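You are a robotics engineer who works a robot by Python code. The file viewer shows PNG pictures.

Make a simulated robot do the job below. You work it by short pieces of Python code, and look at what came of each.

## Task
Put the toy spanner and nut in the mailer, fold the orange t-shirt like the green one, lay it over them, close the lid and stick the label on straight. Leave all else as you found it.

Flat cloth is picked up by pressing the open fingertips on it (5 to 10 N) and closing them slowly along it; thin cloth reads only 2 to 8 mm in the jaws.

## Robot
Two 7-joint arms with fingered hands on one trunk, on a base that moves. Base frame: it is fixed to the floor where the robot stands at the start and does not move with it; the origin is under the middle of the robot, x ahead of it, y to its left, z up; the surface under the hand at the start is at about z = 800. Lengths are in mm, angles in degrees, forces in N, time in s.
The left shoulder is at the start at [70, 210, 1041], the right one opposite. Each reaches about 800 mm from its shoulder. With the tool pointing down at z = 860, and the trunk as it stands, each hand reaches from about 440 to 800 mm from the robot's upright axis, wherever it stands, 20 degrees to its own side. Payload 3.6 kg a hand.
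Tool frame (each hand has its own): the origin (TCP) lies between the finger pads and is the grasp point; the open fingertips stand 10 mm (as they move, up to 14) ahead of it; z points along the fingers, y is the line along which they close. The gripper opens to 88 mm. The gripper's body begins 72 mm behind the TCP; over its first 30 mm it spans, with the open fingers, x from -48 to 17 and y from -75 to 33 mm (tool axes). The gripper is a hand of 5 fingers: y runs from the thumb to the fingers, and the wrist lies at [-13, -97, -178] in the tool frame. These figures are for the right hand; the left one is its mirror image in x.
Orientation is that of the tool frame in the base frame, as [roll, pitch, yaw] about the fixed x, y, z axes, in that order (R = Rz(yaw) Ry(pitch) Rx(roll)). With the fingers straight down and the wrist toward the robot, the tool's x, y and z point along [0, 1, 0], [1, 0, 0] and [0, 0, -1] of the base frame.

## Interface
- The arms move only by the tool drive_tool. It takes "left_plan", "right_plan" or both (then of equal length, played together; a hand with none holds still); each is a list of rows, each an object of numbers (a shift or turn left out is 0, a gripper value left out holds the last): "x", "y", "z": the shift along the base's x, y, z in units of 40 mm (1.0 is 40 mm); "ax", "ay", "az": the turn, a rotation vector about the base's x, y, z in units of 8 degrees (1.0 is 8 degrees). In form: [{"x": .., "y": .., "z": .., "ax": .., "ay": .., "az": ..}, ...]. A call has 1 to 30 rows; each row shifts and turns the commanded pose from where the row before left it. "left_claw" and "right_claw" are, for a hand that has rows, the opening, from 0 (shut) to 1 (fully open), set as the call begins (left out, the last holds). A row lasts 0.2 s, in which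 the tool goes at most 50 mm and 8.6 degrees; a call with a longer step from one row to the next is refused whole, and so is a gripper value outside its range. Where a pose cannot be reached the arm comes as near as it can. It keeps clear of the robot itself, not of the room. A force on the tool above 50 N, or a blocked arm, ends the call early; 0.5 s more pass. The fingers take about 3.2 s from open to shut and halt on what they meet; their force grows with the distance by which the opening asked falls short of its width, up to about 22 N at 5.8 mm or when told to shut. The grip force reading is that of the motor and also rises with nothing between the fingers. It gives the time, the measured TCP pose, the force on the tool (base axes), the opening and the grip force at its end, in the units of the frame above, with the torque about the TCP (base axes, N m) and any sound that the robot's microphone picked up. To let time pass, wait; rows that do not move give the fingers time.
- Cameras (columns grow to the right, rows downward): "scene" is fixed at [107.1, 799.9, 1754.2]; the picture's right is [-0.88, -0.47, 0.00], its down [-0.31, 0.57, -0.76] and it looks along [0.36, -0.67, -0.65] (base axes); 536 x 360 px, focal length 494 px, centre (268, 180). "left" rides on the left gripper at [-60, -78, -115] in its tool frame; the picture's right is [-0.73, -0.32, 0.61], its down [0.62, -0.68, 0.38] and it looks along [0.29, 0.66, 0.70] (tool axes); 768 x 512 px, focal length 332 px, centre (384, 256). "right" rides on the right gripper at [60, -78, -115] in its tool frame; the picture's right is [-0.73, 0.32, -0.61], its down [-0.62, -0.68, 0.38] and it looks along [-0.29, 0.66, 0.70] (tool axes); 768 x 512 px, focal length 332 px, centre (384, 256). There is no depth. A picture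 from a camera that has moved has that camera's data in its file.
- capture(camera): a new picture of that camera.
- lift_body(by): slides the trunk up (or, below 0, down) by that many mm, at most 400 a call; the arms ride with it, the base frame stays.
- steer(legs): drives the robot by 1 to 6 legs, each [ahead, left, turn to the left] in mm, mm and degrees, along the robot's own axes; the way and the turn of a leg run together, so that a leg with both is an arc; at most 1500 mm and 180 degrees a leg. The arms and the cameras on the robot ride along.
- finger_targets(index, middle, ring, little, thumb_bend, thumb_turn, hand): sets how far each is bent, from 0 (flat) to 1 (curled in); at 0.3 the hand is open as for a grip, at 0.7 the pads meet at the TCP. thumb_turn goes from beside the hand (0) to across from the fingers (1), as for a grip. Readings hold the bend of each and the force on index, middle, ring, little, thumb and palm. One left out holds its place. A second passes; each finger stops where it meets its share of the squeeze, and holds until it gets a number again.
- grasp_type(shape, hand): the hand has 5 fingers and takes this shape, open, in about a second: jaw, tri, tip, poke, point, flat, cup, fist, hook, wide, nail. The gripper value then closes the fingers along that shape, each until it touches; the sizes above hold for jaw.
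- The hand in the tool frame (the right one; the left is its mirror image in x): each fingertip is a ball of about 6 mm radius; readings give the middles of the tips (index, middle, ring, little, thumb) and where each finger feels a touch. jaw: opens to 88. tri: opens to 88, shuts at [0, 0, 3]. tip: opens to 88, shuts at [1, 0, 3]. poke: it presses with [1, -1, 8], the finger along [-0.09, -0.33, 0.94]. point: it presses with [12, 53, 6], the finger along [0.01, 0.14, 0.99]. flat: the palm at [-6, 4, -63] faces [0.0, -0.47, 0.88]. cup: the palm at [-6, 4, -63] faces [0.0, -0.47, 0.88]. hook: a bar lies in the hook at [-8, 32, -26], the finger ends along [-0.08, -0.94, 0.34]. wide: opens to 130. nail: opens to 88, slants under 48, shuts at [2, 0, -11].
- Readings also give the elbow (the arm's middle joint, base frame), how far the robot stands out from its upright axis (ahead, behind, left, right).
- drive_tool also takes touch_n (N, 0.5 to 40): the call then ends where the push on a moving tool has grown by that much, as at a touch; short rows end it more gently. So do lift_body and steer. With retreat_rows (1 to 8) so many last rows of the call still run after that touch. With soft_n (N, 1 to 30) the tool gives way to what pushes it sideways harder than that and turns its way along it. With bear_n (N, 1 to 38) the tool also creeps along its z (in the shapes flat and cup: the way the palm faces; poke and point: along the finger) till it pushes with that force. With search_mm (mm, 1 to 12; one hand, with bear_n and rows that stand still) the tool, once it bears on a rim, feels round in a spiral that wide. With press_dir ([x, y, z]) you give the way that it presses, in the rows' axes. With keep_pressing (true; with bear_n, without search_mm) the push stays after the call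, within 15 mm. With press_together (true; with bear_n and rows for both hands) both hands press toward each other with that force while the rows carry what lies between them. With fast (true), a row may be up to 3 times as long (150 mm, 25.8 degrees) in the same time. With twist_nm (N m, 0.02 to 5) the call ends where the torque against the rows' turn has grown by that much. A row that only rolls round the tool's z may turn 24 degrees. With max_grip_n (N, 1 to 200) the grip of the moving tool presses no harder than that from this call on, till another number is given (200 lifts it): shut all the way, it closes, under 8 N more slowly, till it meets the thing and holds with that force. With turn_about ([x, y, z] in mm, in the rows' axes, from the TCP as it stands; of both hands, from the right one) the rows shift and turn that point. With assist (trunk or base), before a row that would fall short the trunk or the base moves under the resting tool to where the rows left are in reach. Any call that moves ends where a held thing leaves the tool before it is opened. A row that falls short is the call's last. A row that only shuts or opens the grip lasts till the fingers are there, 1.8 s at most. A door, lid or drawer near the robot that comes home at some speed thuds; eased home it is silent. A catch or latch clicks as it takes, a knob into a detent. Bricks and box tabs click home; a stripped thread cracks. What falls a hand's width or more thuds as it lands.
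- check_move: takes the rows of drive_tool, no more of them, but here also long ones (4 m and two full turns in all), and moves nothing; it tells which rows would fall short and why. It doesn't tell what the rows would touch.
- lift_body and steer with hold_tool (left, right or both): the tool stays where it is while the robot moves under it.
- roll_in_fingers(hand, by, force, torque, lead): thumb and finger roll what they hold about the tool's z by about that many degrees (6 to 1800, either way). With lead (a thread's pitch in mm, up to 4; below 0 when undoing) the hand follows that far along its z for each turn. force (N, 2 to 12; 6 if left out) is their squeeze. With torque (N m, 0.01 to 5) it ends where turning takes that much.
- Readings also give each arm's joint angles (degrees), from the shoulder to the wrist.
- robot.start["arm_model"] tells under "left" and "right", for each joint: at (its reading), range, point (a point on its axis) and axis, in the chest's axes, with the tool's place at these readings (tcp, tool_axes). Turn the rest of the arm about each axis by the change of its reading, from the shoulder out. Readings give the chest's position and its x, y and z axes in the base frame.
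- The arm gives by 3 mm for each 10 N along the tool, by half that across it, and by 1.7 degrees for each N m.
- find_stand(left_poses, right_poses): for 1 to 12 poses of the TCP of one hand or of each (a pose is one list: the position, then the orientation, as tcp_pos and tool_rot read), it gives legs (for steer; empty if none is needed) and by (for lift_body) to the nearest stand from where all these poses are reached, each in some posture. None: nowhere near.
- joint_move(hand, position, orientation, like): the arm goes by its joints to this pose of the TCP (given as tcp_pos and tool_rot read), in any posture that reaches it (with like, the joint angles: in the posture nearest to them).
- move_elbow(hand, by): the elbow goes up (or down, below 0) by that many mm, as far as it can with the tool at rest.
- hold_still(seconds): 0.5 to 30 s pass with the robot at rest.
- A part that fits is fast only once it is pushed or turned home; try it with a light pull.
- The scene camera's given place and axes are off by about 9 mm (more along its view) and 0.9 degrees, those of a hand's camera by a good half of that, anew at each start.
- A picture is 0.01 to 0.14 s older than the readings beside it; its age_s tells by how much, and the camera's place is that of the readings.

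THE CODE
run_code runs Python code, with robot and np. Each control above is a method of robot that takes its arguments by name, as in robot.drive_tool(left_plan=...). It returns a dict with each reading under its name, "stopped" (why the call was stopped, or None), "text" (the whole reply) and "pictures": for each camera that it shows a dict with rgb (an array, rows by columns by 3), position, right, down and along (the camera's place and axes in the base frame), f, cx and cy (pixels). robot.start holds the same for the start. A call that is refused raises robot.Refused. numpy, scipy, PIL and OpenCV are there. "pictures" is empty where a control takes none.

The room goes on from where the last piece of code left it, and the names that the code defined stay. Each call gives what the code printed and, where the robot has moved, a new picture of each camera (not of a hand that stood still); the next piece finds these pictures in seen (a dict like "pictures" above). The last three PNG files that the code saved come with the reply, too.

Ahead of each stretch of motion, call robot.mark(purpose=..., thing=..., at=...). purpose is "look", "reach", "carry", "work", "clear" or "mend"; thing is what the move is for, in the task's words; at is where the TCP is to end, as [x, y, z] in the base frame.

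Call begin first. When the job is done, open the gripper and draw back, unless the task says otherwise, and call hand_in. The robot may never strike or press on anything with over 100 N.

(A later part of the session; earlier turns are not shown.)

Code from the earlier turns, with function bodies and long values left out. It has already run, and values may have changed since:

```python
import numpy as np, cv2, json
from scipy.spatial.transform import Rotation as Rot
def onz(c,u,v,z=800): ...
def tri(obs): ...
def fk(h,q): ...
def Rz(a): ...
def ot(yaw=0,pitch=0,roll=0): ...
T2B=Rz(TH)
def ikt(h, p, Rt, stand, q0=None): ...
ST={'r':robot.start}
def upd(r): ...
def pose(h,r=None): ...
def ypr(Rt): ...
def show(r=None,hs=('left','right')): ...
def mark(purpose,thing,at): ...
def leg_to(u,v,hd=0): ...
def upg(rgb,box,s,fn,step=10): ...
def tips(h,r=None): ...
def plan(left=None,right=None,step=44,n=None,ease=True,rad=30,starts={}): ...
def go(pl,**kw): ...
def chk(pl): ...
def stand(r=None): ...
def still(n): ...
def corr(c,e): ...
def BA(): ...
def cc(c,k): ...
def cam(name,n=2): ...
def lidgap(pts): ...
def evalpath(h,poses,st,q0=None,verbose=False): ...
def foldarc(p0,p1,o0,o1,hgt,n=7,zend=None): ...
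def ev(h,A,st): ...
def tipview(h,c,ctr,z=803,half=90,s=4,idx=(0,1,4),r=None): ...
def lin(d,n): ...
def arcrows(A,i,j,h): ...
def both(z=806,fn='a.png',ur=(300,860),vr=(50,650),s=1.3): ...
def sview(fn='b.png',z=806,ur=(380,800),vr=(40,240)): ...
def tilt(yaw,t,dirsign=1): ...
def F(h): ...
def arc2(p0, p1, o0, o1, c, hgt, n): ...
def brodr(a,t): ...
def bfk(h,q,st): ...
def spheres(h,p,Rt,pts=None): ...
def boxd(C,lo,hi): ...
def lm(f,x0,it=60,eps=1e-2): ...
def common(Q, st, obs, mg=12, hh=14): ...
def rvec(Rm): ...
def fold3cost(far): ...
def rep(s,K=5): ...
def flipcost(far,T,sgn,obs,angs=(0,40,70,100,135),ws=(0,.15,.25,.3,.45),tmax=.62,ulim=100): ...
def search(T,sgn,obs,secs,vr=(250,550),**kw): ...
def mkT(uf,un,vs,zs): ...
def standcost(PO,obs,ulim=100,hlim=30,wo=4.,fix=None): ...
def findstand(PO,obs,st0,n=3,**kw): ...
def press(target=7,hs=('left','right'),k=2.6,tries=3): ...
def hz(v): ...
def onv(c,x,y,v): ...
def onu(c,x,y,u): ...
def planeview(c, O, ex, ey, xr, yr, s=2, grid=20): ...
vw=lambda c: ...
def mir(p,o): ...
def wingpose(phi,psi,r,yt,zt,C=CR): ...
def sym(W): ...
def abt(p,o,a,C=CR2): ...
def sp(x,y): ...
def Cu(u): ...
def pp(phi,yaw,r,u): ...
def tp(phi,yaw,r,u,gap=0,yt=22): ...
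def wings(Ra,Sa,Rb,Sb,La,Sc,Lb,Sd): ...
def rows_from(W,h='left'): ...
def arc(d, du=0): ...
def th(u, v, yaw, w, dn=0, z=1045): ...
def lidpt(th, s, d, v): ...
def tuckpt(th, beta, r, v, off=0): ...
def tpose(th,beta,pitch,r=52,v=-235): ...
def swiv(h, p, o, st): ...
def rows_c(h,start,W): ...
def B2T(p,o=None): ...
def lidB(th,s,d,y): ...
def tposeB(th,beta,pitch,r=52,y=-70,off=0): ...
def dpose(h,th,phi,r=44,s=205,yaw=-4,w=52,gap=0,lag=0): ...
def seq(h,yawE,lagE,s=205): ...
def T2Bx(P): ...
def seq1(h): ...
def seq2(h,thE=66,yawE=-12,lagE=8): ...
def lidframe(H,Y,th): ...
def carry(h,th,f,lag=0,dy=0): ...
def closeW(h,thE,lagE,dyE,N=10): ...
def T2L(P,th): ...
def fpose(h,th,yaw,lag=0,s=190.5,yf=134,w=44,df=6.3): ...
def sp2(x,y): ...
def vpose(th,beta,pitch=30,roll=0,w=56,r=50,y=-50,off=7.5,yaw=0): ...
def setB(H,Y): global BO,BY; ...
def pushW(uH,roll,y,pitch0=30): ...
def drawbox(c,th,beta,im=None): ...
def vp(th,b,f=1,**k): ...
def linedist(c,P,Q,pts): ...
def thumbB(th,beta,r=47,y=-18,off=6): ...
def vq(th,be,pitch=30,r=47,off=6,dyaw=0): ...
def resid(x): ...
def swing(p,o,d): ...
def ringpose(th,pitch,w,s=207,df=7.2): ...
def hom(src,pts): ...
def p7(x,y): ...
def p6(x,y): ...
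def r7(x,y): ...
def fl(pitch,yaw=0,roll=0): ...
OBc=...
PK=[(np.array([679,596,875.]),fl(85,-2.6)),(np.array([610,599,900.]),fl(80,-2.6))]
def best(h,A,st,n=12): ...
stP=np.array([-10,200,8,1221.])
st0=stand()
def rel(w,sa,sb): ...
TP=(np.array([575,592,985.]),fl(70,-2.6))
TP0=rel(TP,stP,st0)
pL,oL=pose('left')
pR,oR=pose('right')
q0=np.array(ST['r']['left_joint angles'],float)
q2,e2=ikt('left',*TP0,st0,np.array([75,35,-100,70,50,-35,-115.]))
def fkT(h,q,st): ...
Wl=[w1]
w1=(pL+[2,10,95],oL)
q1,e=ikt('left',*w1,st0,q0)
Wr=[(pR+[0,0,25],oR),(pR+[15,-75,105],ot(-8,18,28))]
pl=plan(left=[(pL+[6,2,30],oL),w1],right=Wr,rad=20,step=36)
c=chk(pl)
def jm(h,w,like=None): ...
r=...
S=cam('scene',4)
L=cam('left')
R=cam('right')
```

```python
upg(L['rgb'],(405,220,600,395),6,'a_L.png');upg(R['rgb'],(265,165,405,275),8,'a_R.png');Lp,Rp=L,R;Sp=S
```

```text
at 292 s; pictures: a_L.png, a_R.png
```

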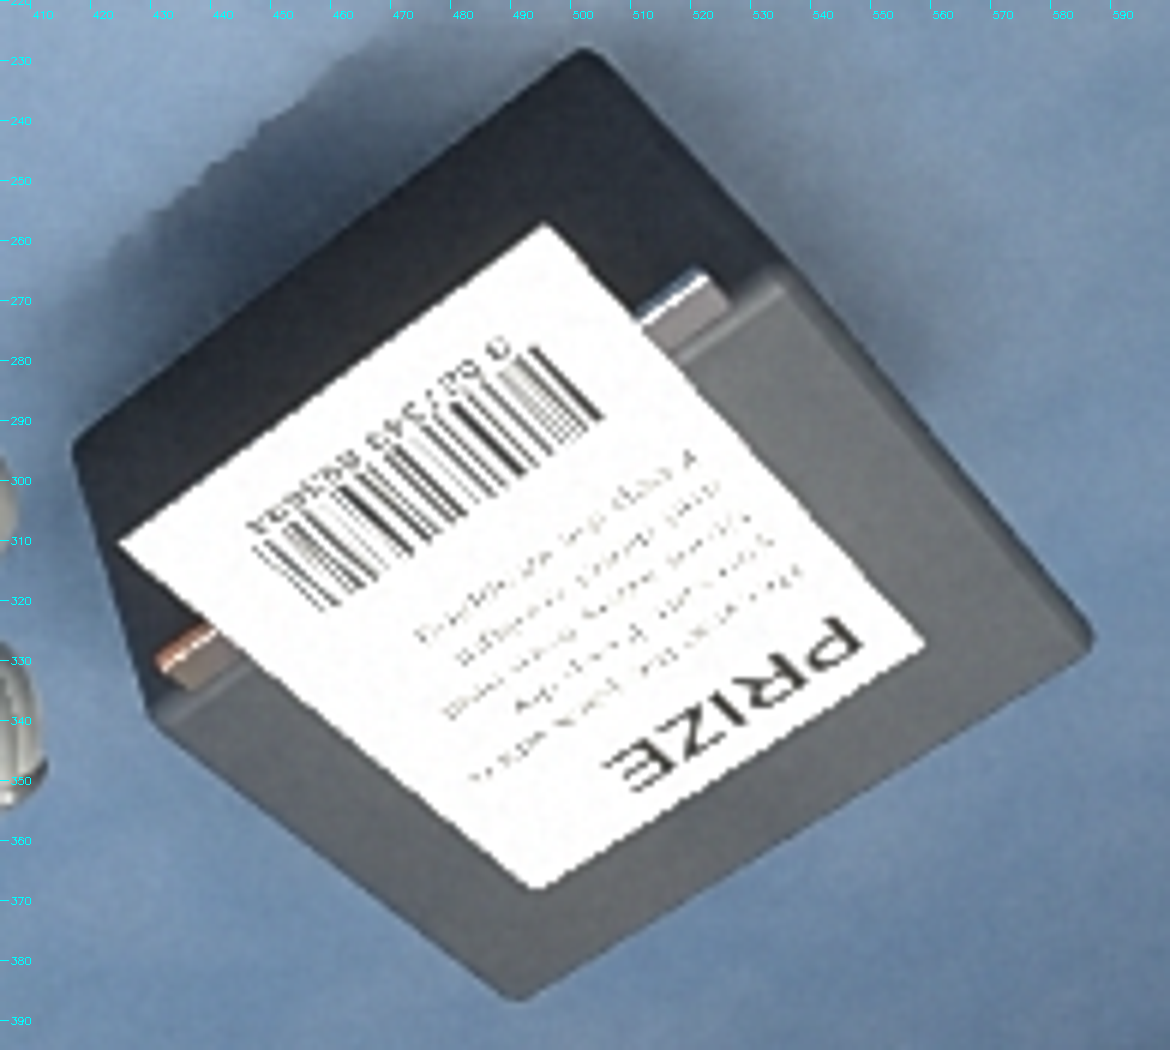

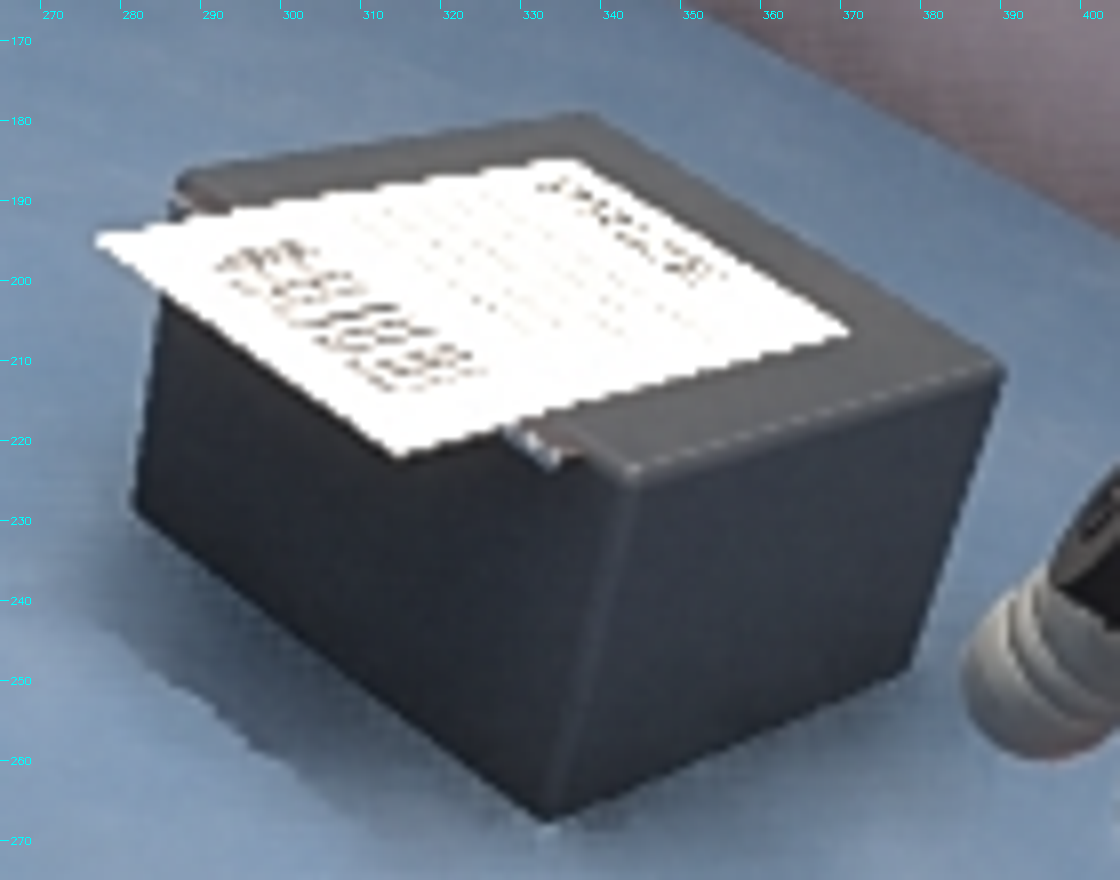

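```python
def pl_(x,y): return 405+x/6,220+y/6
def pr_(x,y): return 265+x/8,165+y/8
NL=tri([(L,*pl_(545,222)),(R,*pr_(92,237))]);NR=tri([(L,*pl_(117,542)),(R,*pr_(398,459))])
FL=tri([(L,*pl_(927,645)),(R,*pr_(572,157))]);FR=tri([(L,*pl_(535,892)),(R,*pr_(853,333))])
for x in (NL,NR,FL,FR):print(x)
print('bar',tri([(L,*pl_(156,660)),(R,*pr_(552,460))]),onz(L,*pl_(700,270),873))
LM=(NL[0]+NR[0])/2;LF=(FL[0]+FR[0])/2;LY=np.degrees(np.arctan2(*(LF-LM)[1::-1]));print(LM,LF,LY)
print(pose('left')[1].T@(tips('left')-pose('left')[0]).T)
```

```text
(array([670.9, 634.7, 873.9]), [array([0.9, 1.7]), array([-1. ,  0.6])])
(array([668.2, 557.7, 872.8]), [array([0.6, 1.5]), array([-0.9,  0.6])])
(array([787.1, 630.2, 873.8]), [array([1. , 1.8]), array([-0.8,  0.8])])
(array([783.8, 553.2, 873.5]), [array([0.7, 1.6]), array([-0.8,  0.8])])
bar (array([691. , 545.7, 873.1]), [array([0.7, 1.8]), array([-1. ,  0.8])]) [693.4 645.5 873. ]
[669.6 596.2 873.4] [785.4 591.7 873.7] -2.196761977130614
[[ -5.4   9.   23.4  36.2   0.9]
 [  8.1   7.3   7.7   9.3  -8.4]
 [  3.    2.5  -0.2 -10.    1.9]]
at 292 s; pictures: none, as the robot has not moved
```

```python
oK=fl(88,-2.3);eL=Rz(-2.3)@np.array([1.,0,0])
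pK=np.array([669.6,596.2,874.3])+10.5*eL-2.5*oK[:,2]-1.5*oK[:,0]
W=[(pK-45*eL+[0,0,4],fl(85,-2.3)),(pK,oK)]
pl=plan(left=W,rad=22,step=34);print(len(pl['left_plan']));c=chk(pl)
print(ST['ps']['left'][0])
if 'every row' in c['text']: r=go(pl,left_claw=0.3)
print(tips('left'))
L=cam('left');R=cam('right')
upg(L['rgb'],(280,200,620,460),3,'a_L.png',step=20);upg(R['rgb'],(200,130,420,290),5,'a_R.png',step=20);
```

```text
6
check: ['every row is in reach']
[[572.4 591.8 985. ]
 [580.7 592.8 970.4]
 [597.2 594.8 941.2]
 [613.7 596.9 912.1]
 [631.8 598.5 885.4]
 [660.9 598.  875.9]
 [677.7 597.4 874.4]]
t 293.3 stopped: None stand [ -10.1  199.9    8.1 1222.8] []
  left [678.1 598.2 874. ] ypr [-176.5  -88.     5.7] F [0.3 1.3 2.5] w 25.7 gf 0.0 jaw ff [0.0, 0.0, 0.1, 0.1, 0.1, 0.1] q [  70.   36. -103.   53.   58.  -11. -142.] el [ 246.6  607.3 1124. ]
  >> ["left joints allow a turn about the tool's z of: [0.0, 0.0]"]
[[680.8 603.2 854.6]
 [680.3 589.7 854.7]
 [676.3 574.5 855.1]
 [666.3 562.7 853.9]
 [681.4 598.4 893.2]]
at 293 s; pictures: scene, left, a_L.png, a_R.png
```

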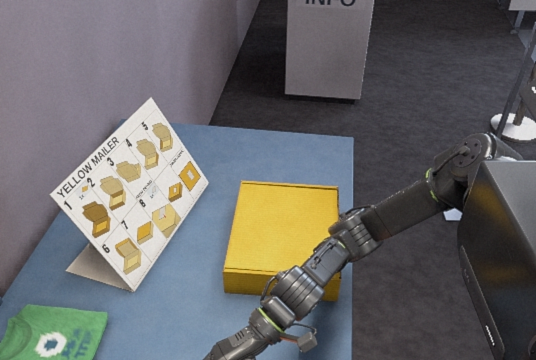

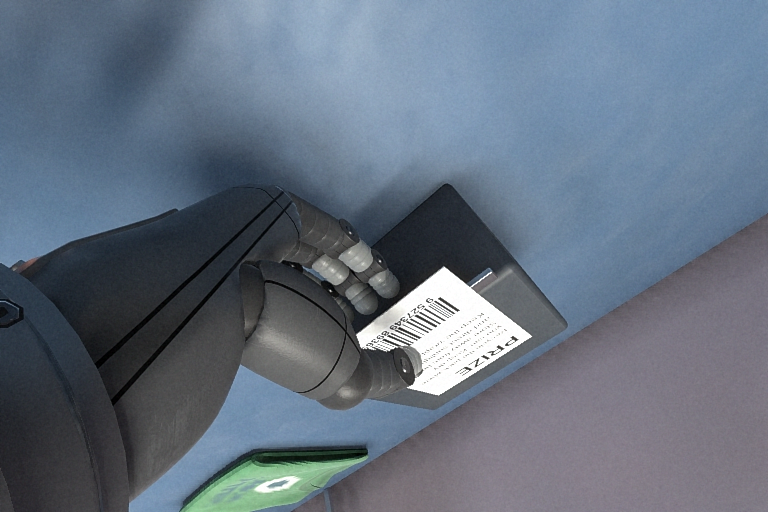

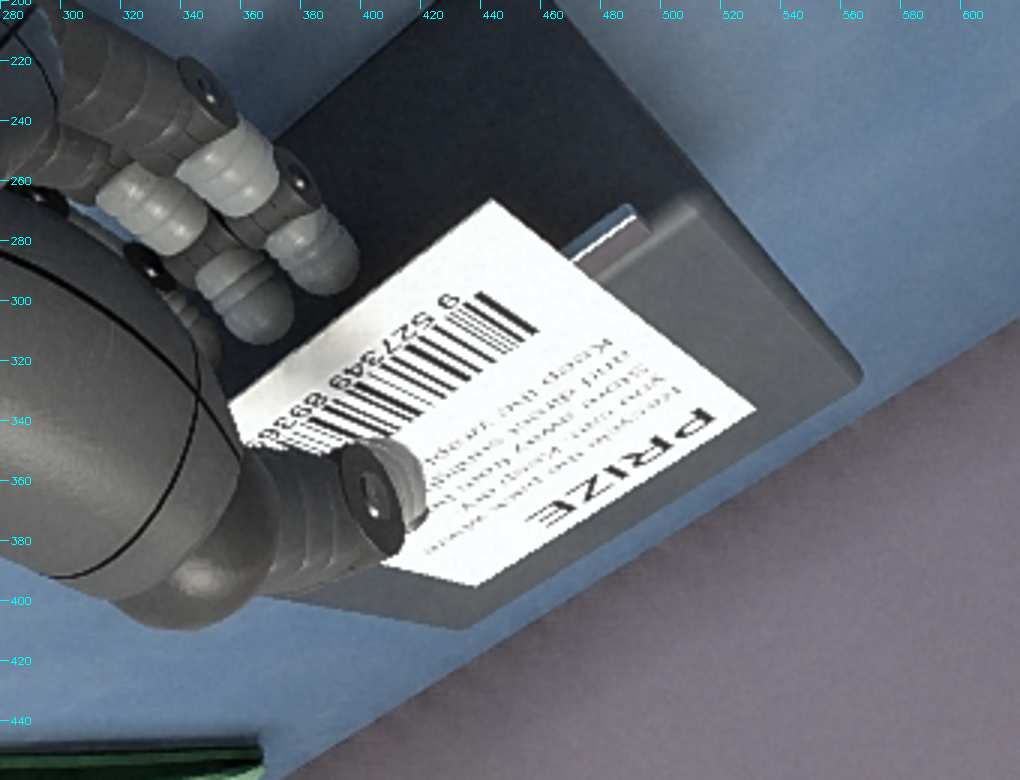

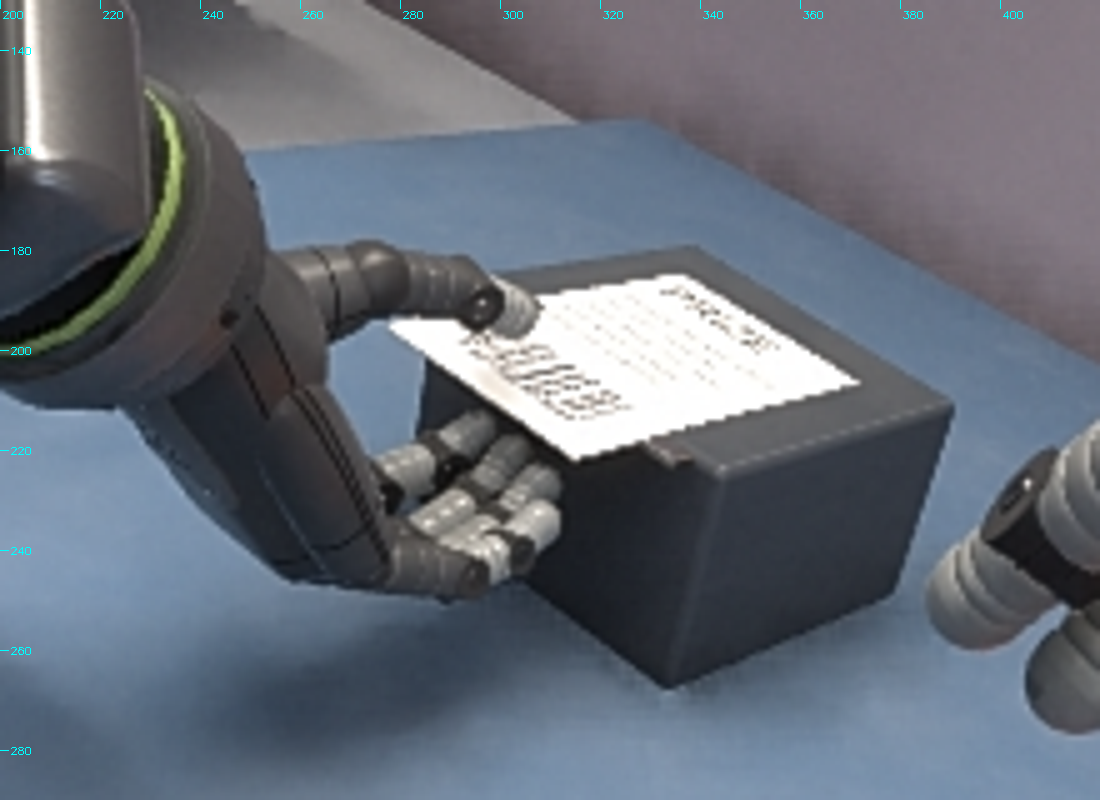

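```python
mark('reach','the label',pK)
r=go(dict(left_plan=still(1)),left_claw=0,max_grip_n=9)
print(tips('left'));print([l for l in ST['r']['text'].split('\n') if l.startswith('left_touch')])
L=cam('left');R=cam('right');Lg,Rg=L,R
upg(R['rgb'],(200,130,420,290),5,'a_R0.png',step=20)
if r['left_finger_force']>3:
    pL,oL=pose('left')
    mark('carry','the label',pL+[-10,0,30])
    r=go(dict(left_plan=lin([-1,0,8],2)+lin([-9,0,22],3)),touch_n=10)
    print(tips('left'))
    L=cam('left');R=cam('right')
    upg(L['rgb'],(280,200,620,460),3,'a_L.png',step=20);upg(R['rgb'],(200,110,420,270),5,'a_R.png',step=20)
```

```text
t 295.6 stopped: None stand [  -9.4  200.     8.1 1222.8] []
  left [678.9 598.  874.2] ypr [-176.5  -88.     5.7] F [1.3 1.3 2.6] w 0.0 gf 9.2 jaw ff [4.6, 2.0, 0.1, 0.0, 6.3, 0.0] q [  70.   36. -103.   53.   58.  -11. -142.] el [ 246.6  607.3 1124. ]
  >> ["left joints allow a turn about the tool's z of: [90.0, 0.0]"]
[[682.1 603.6 871.6]
 [681.3 589.  871.3]
 [677.8 574.8 875.9]
 [667.5 562.1 874.4]
 [680.8 598.  881.3]]
['left_touch: [[-6.5, -2.3, 3.9], [8.5, -2.5, 2.9], -, -, [-0.1, -2.3, 0.9]]']
t 298.3 stopped: None stand [ -10.   200.     8.1 1222.8] []
  left [667.7 598.2 903.5] ypr [-179.3  -88.     2.9] F [ 1.2  0.6 -0.4] w 0.0 gf 8.4 jaw ff [4.8, 2.7, 0.1, 0.0, 6.7, 0.0] q [  71.   42.  -99.   63.   50.  -17. -137.] el [ 229.5  630.5 1137. ]
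  >> ["left joints allow a turn about the tool's z of: [120.0, 0.0]"]
[[670.6 603.8 902.4]
 [669.4 589.2 901.4]
 [666.6 575.  905.1]
 [656.3 562.3 903.6]
 [669.6 598.3 910.6]]
at 298 s; pictures: scene, left, a_R0.png, a_L.png, a_R.png
```

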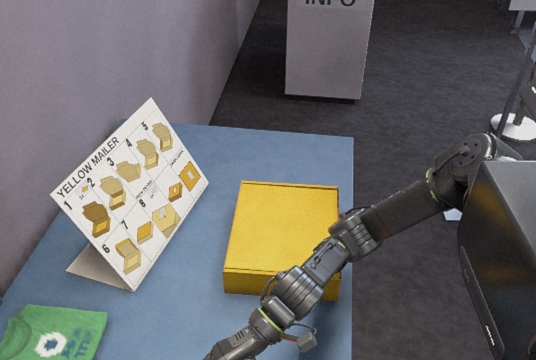

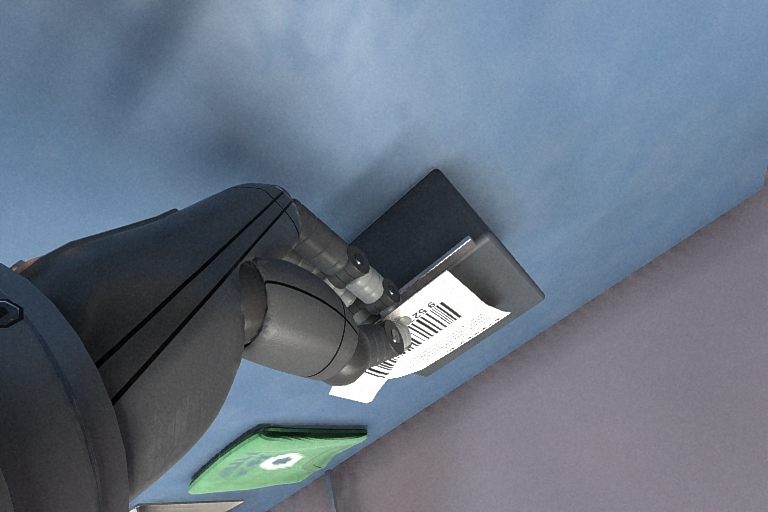

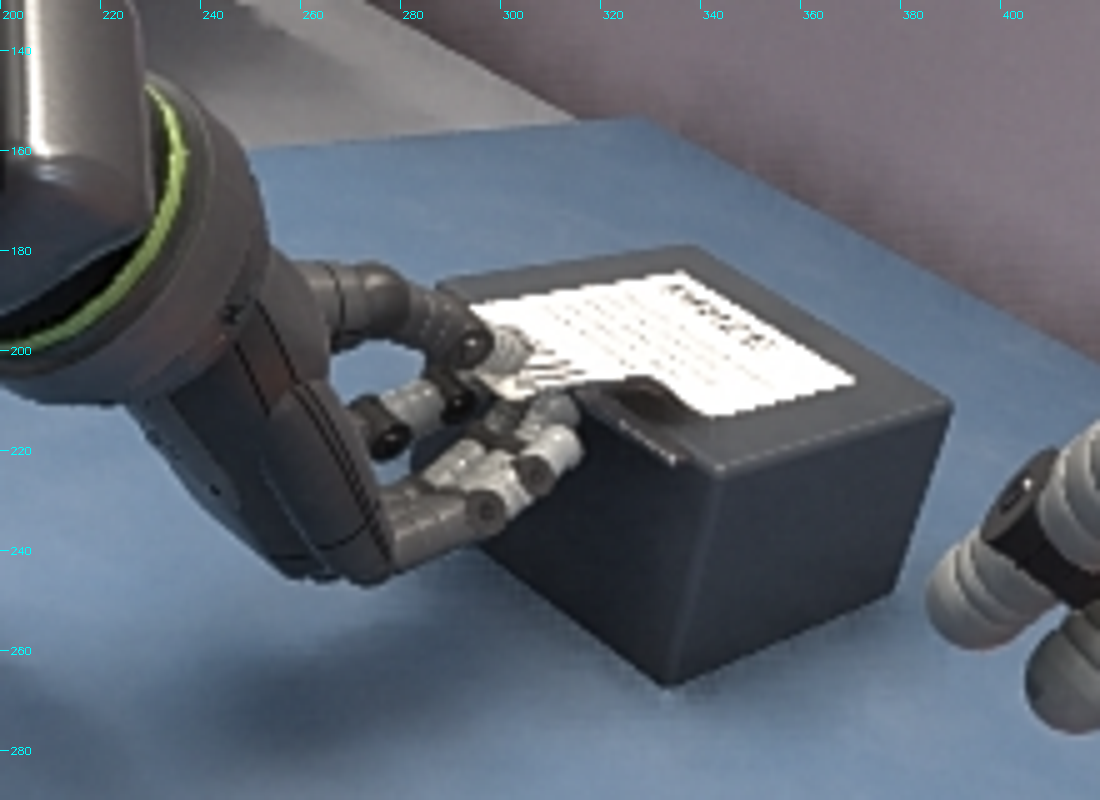

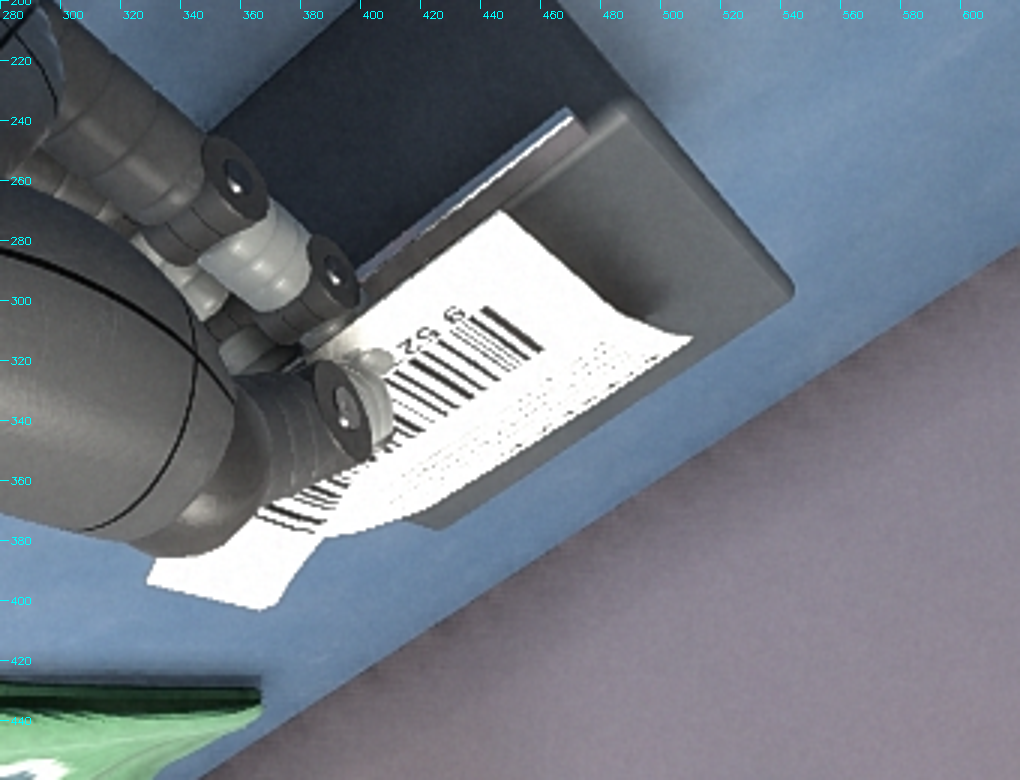

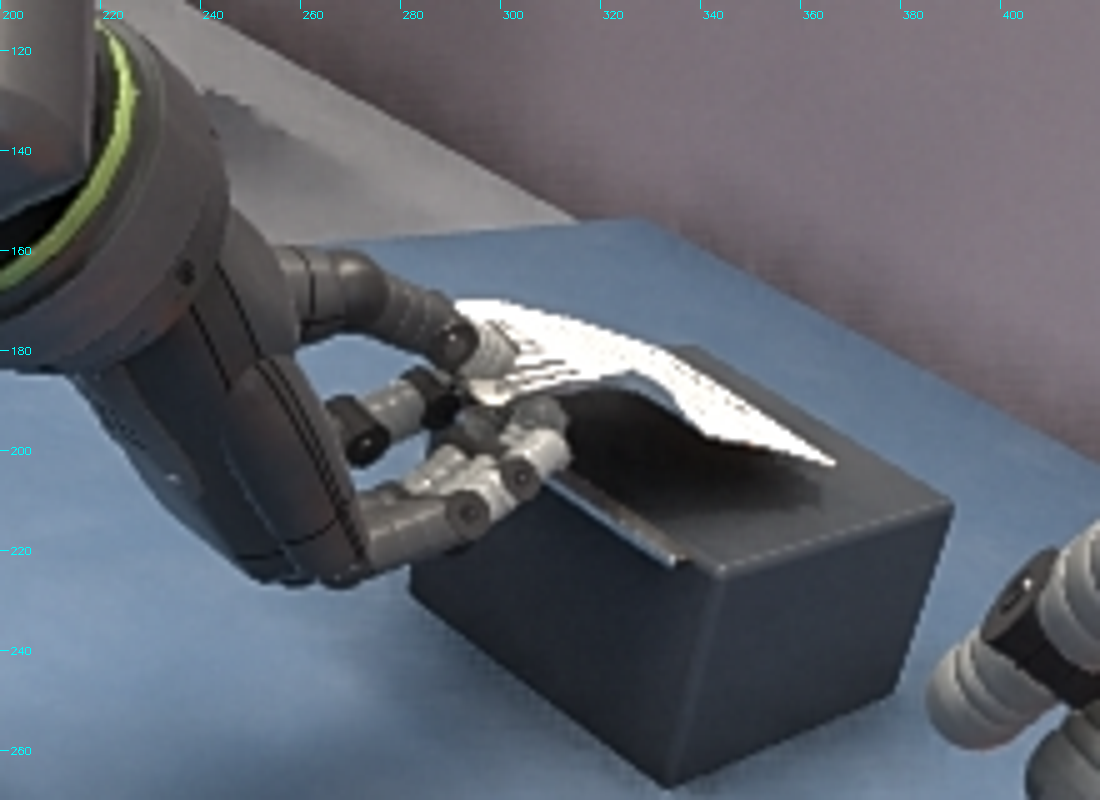

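```python
pL,oL=pose('left')
W=[(pL+[-14,0,28],oL),(np.array([600,590,965.]),oL)]
pl=plan(left=W,rad=20,step=28);print(len(pl['left_plan']));c=chk(pl)
mark('carry','the label',W[-1][0])
if 'every row' in c['text']: r=go(pl)
L=cam('left');R=cam('right')
upg(L['rgb'],(280,200,620,460),3,'a_L.png',step=20);upg(R['rgb'],(160,60,420,290),4,'a_R.png',step=20);
```

```text
5
check: ['every row is in reach']
t 299.8 stopped: None stand [ -10.6  200.1    8.1 1222.8] []
  left [599.8 590.3 965.6] ypr [-179.2  -88.     2.9] F [ 0.3 -0.5  0.2] w 0.0 gf 8.4 jaw ff [4.8, 2.1, 0.0, 0.0, 7.0, 0.1] q [  72.   58.  -93.   92.   38.  -31. -126.] el [ 165.2  684.8 1164. ]
  >> ["left joints allow a turn about the tool's z of: [140.0, -20.0]"]
at 300 s; pictures: scene, left, a_L.png, a_R.png
```

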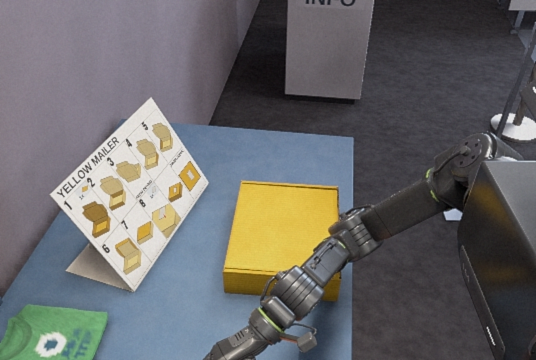

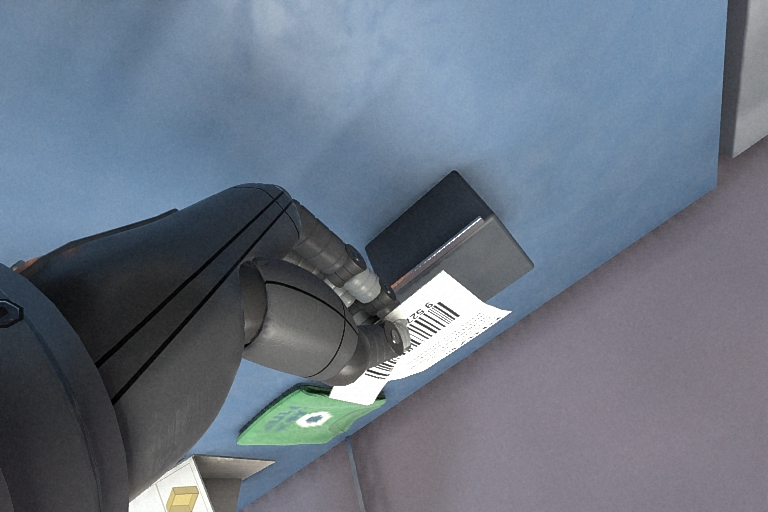

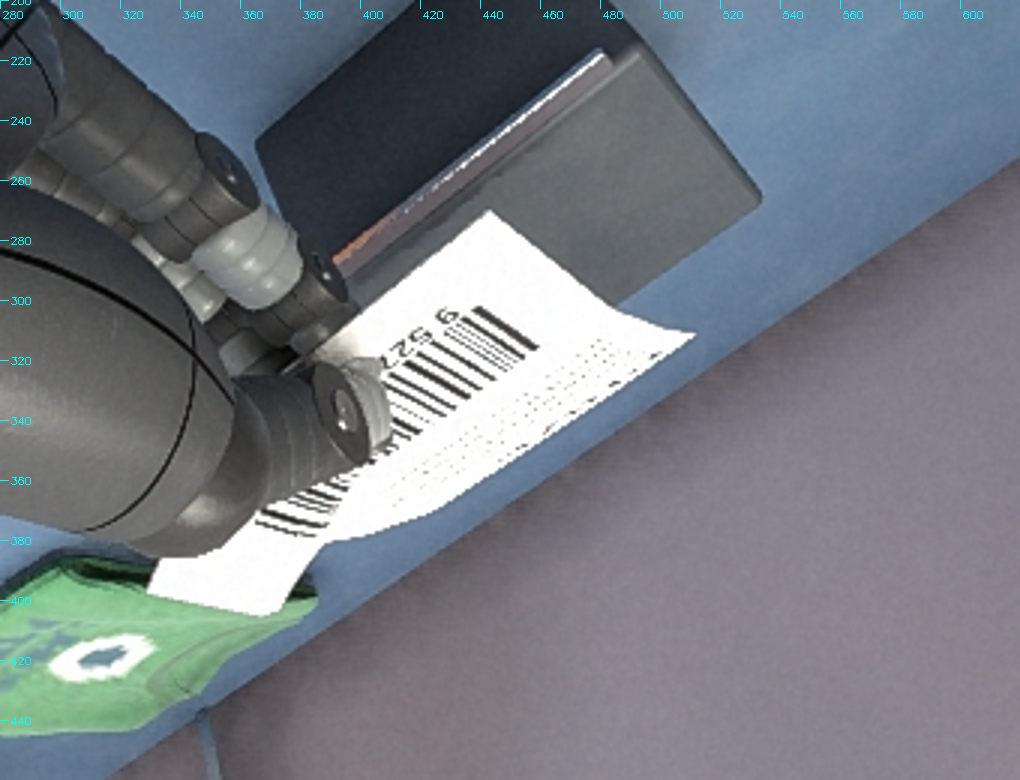

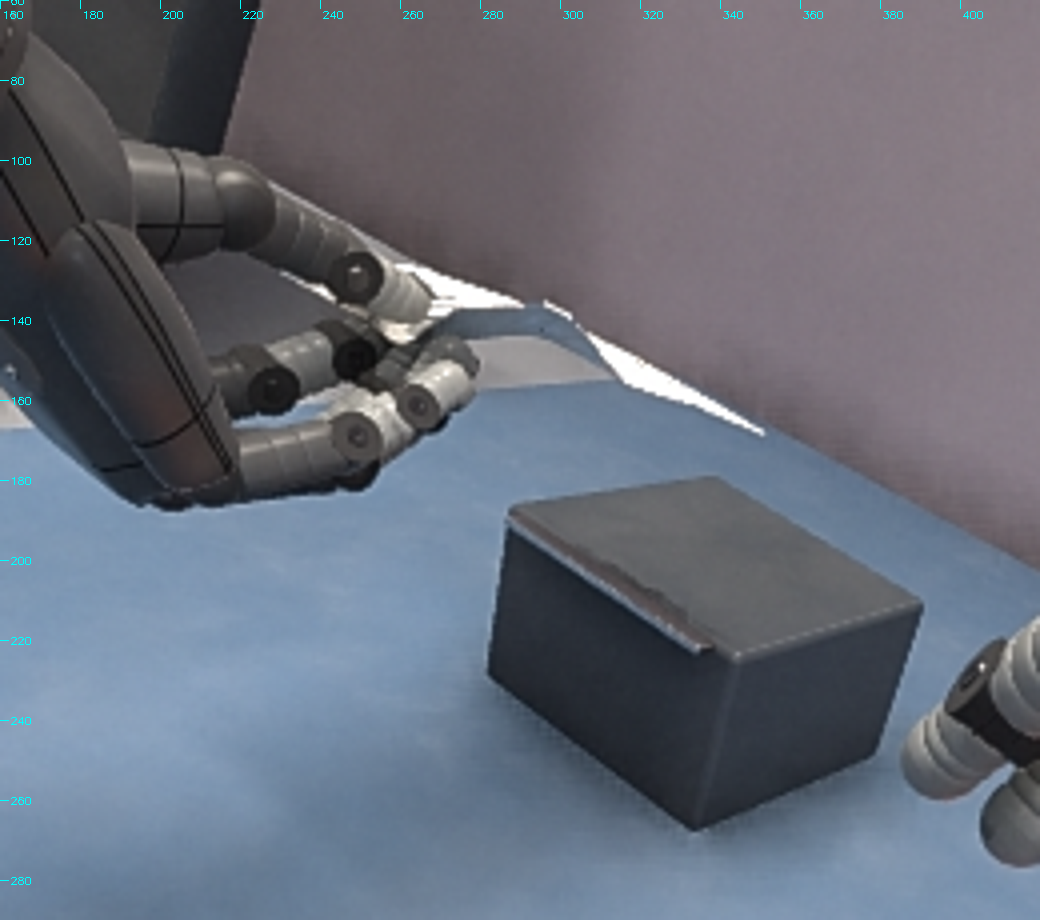

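```python
pL,oL=pose('left');Lh,Rh=L,R
def totool(P): return oL.T@(P-pL)
print('far right corner',[totool(onv(R,160+765/4,60+433/4,v)) for v in (545,550)])
print('knuckle',[totool(onv(R,160+175/4,60+508/4,v)) for v in (560,580)],totool(onv(R,160+350/4,60+490/4,560)))
print('far left corner',[totool(onv(L,280+696/3,200+333/3,v)) for v in (620,625,630)])
print('near left',[totool(onv(L,280+489/3,200+211/3,v)) for v in (625,630)])
S=cam('scene',6);upg(S['rgb'],(210,170,350,310),7,'a_scene.png')
PLc=[B2T([-170,-20,36],fl(76)),B2T([-235,-20,50],fl(78))]
PRs=[B2T([-125,-20,15],ot(0,10,30)),B2T([-215,-20,15],ot(0,15,20))]
for st in ([-140,-160,0,1221],[-150,-100,-10,1221],[-140,-60,-15,1221],[-120,-20,-20,1221],[-170,-120,-10,1221]):
    st=np.array(st,float)
    print(st,evalpath('left',PLc,st,q0=np.array([85,25,-115,100,45,-55,-90.]))[:2],evalpath('right',PRs,st,q0=np.array(ST['r']['right_joint angles']))[:2])
```

```text
far right corner [array([ 41.5,  14.1, 102.2]), array([ 36.3,  16.7, 108.9])]
knuckle [array([ 32.9,  26.3, -70.1]), array([ 12.4,  36.9, -58.7])] [ 31.3  26.4 -28.7]
far left corner [array([-34. ,  21.7, 116.3]), array([-37.7,   7.1,  81.5]), array([-41.5,  -7.5,  46.7])]
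near left [array([-34.5,  -0.3,  -7.7]), array([-38.8, -13.6, -27. ])]
[-140. -160.    0. 1221.] (np.float64(0.0), array([ 69.,  21.,  16.,  34., 117.,  11., 107.])) (np.float64(0.0), array([ 94.,  45.,  92.,  31., 137.,  20., 105.]))
[-150. -100.  -10. 1221.] (np.float64(0.0), array([ 68.,  20.,  14.,  38., 111.,  10., 112.])) (np.float64(0.0), array([ 98.,  39.,  92.,  38., 124.,  28., 116.]))
[-140.  -60.  -15. 1221.] (np.float64(0.0), array([ 67.,  18.,  13.,  40., 106.,  10., 117.])) (np.float64(0.0), array([ 97.,  38.,  94.,  39., 117.,  30., 124.]))
[-120.  -20.  -20. 1221.] (np.float64(0.0), array([ 66.,  14.,  12.,  42., 101.,   9., 122.])) (np.float64(0.0), array([ 96.,  38.,  95.,  39., 111.,  32., 132.]))
[-170. -120.  -10. 1221.] (np.float64(0.0), array([ 69.,  26.,  14.,  38., 114.,  11., 108.])) (np.float64(0.0), array([101.,  35.,  90.,  44., 123.,  28., 116.]))
at 300 s; pictures: a_scene.png
```

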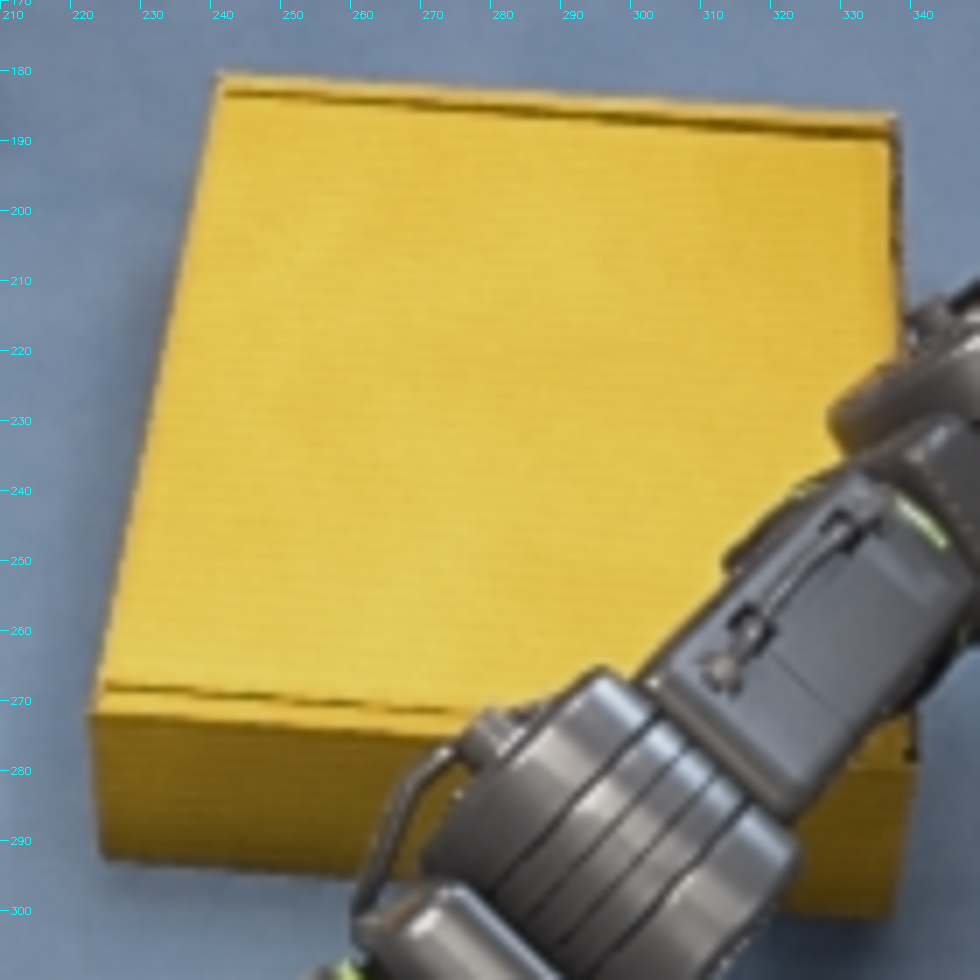

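```python
def s7(x,y): return 210+x/7,170+y/7
print(onz(S,*s7(218,71),879),onz(S,*s7(897,115),879),onz(S,*s7(87,711),879),onz(S,*s7(918,763),879),onz(S,*s7(101,859),800.5),onz(S,*s7(891,917),800.5))
mark('carry','the label',PLc[0][0])
r=upd(robot.steer(legs=[leg_to(-140,-60,-15)]));show()
S=cam('scene',6);L=cam('left');R=cam('right')
upg(S['rgb'],(150,150,390,330),5,'a_scene.png');
```

```text
[ 585.3 -299.5  879. ] [ 321.  -310.2  879. ] [570.3  20.  879. ] [305.   4. 879.] [570.3  19.  800.5] [306.3   5.8 800.5]
t 302.5 stopped: None stand [-140.1  -62.8  -15.3 1222.8] []
  left [574.8  52.6 965.2] ypr [160.1 -88.    5.7] F [ 0.2 -0.8  0.5] w 0.0 gf 8.6 jaw ff [4.7, 2.2, 0.1, 0.0, 6.6, 0.0] q [  72.   59.  -93.   92.   38.  -30. -126.] el [ 212.6  312.1 1164. ]
  right [ 379.7 -118.   980.6] ypr [-2.9 17.7 28.2] F [-0.4  0.3  0.4] w 71.3 gf 0.1 jaw ff [0.0, 0.0, 0.0, 0.0, 0.1, 0.1] q [ 36.  16. -51. 109.  16. -60.  57.] el [  35.4 -393.9  989. ]
at 303 s; pictures: scene, right, left, a_scene.png
```

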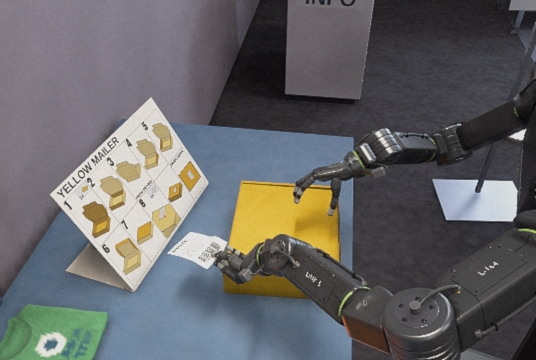

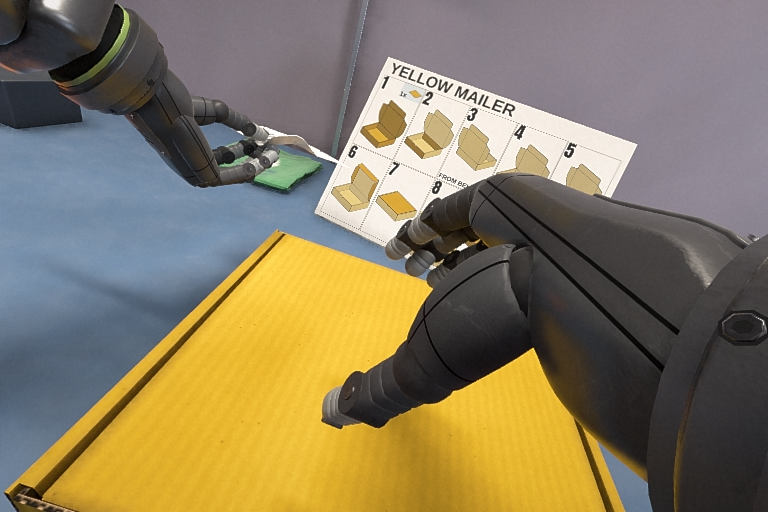

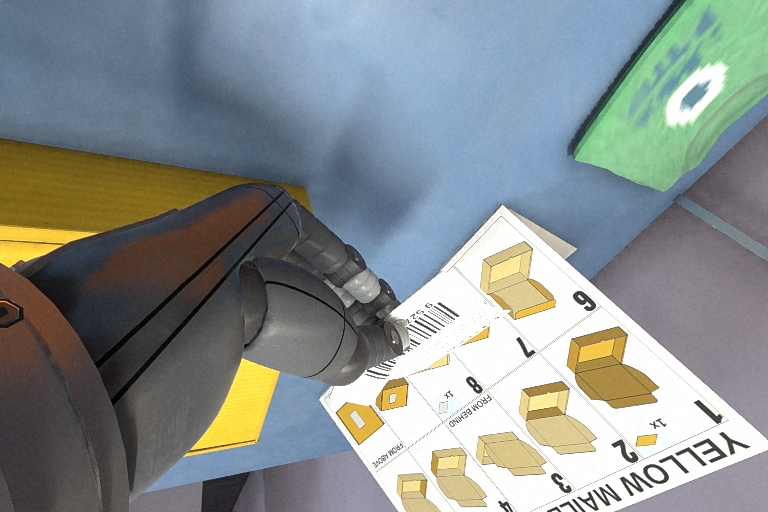

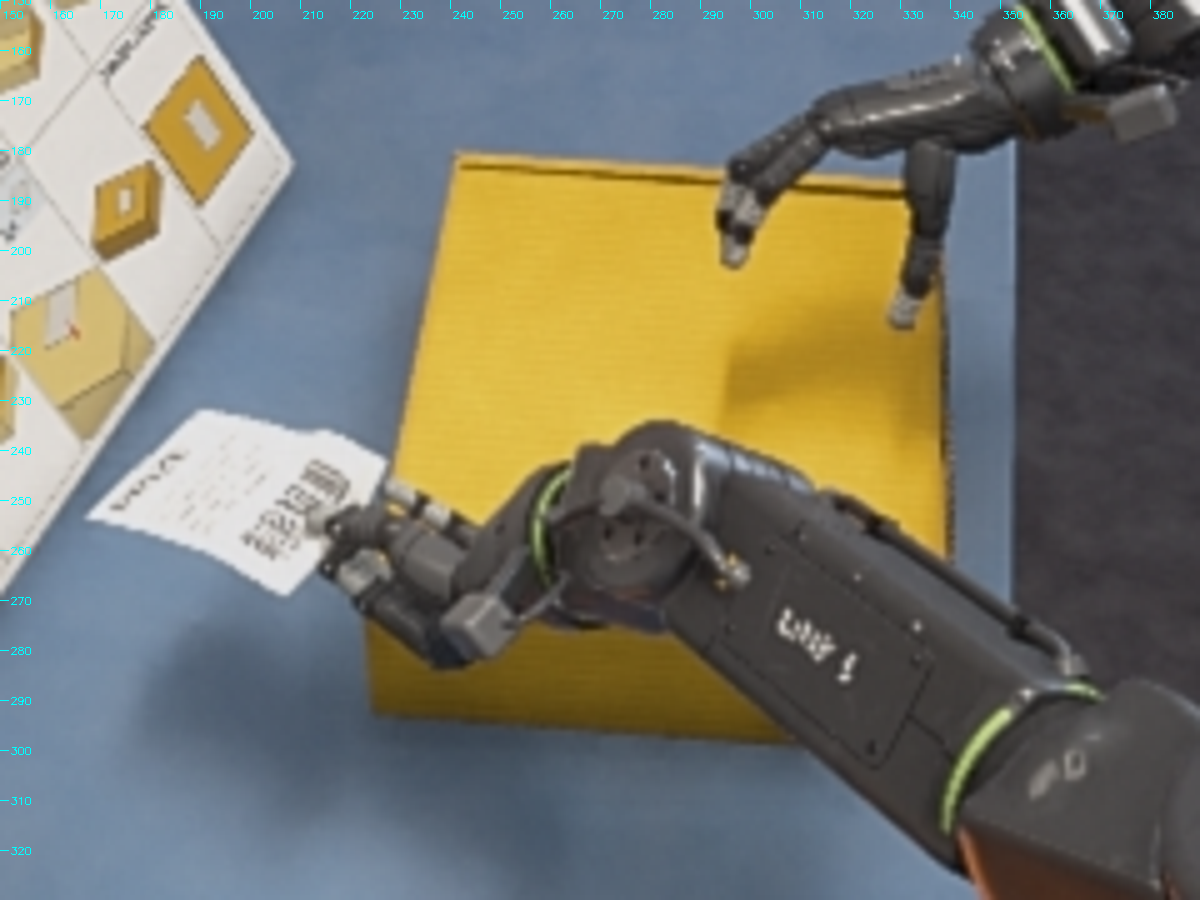

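```python
pL,oL=pose('left')
def s5(x,y): return 150+x/5,150+y/5
upg(R['rgb'],(230,105,350,195),9,'a_R.png');upg(L['rgb'],(300,250,540,420),5,'a_L.png',step=20);upg(S['rgb'],(160,222,240,278),14,'a_scene.png')
for n_,ob in (('FL',[(S,*s5(86,518)),(L,512,311)]),('FR',[(S,*s5(199,410)),(R,337,162)]),('NL',[(S,*s5(285,597)),(L,443,270.3)]),('NR',[(S,*s5(390,461)),(L,329,397.5)])):
    X,e=tri(ob);print(n_,totool(X),e)
```

```text
FL [-35.4  16.9 104.5] [array([ 0.1, -0.3]), array([ 0.2, -0.8])]
FR [29.7  7.9 92.9] [array([0.7, 2.1]), array([ 3.4, -2.2])]
NL [-34.2   0.5  -7.1] [array([ 0. , -0.2]), array([ 0.2, -1. ])]
NR [ 36.1 -17.9  -9.9] [array([ 0.2, -0.1]), array([ 0.9, -0.6])]
at 303 s; pictures: a_R.png, a_L.png, a_scene.png
```

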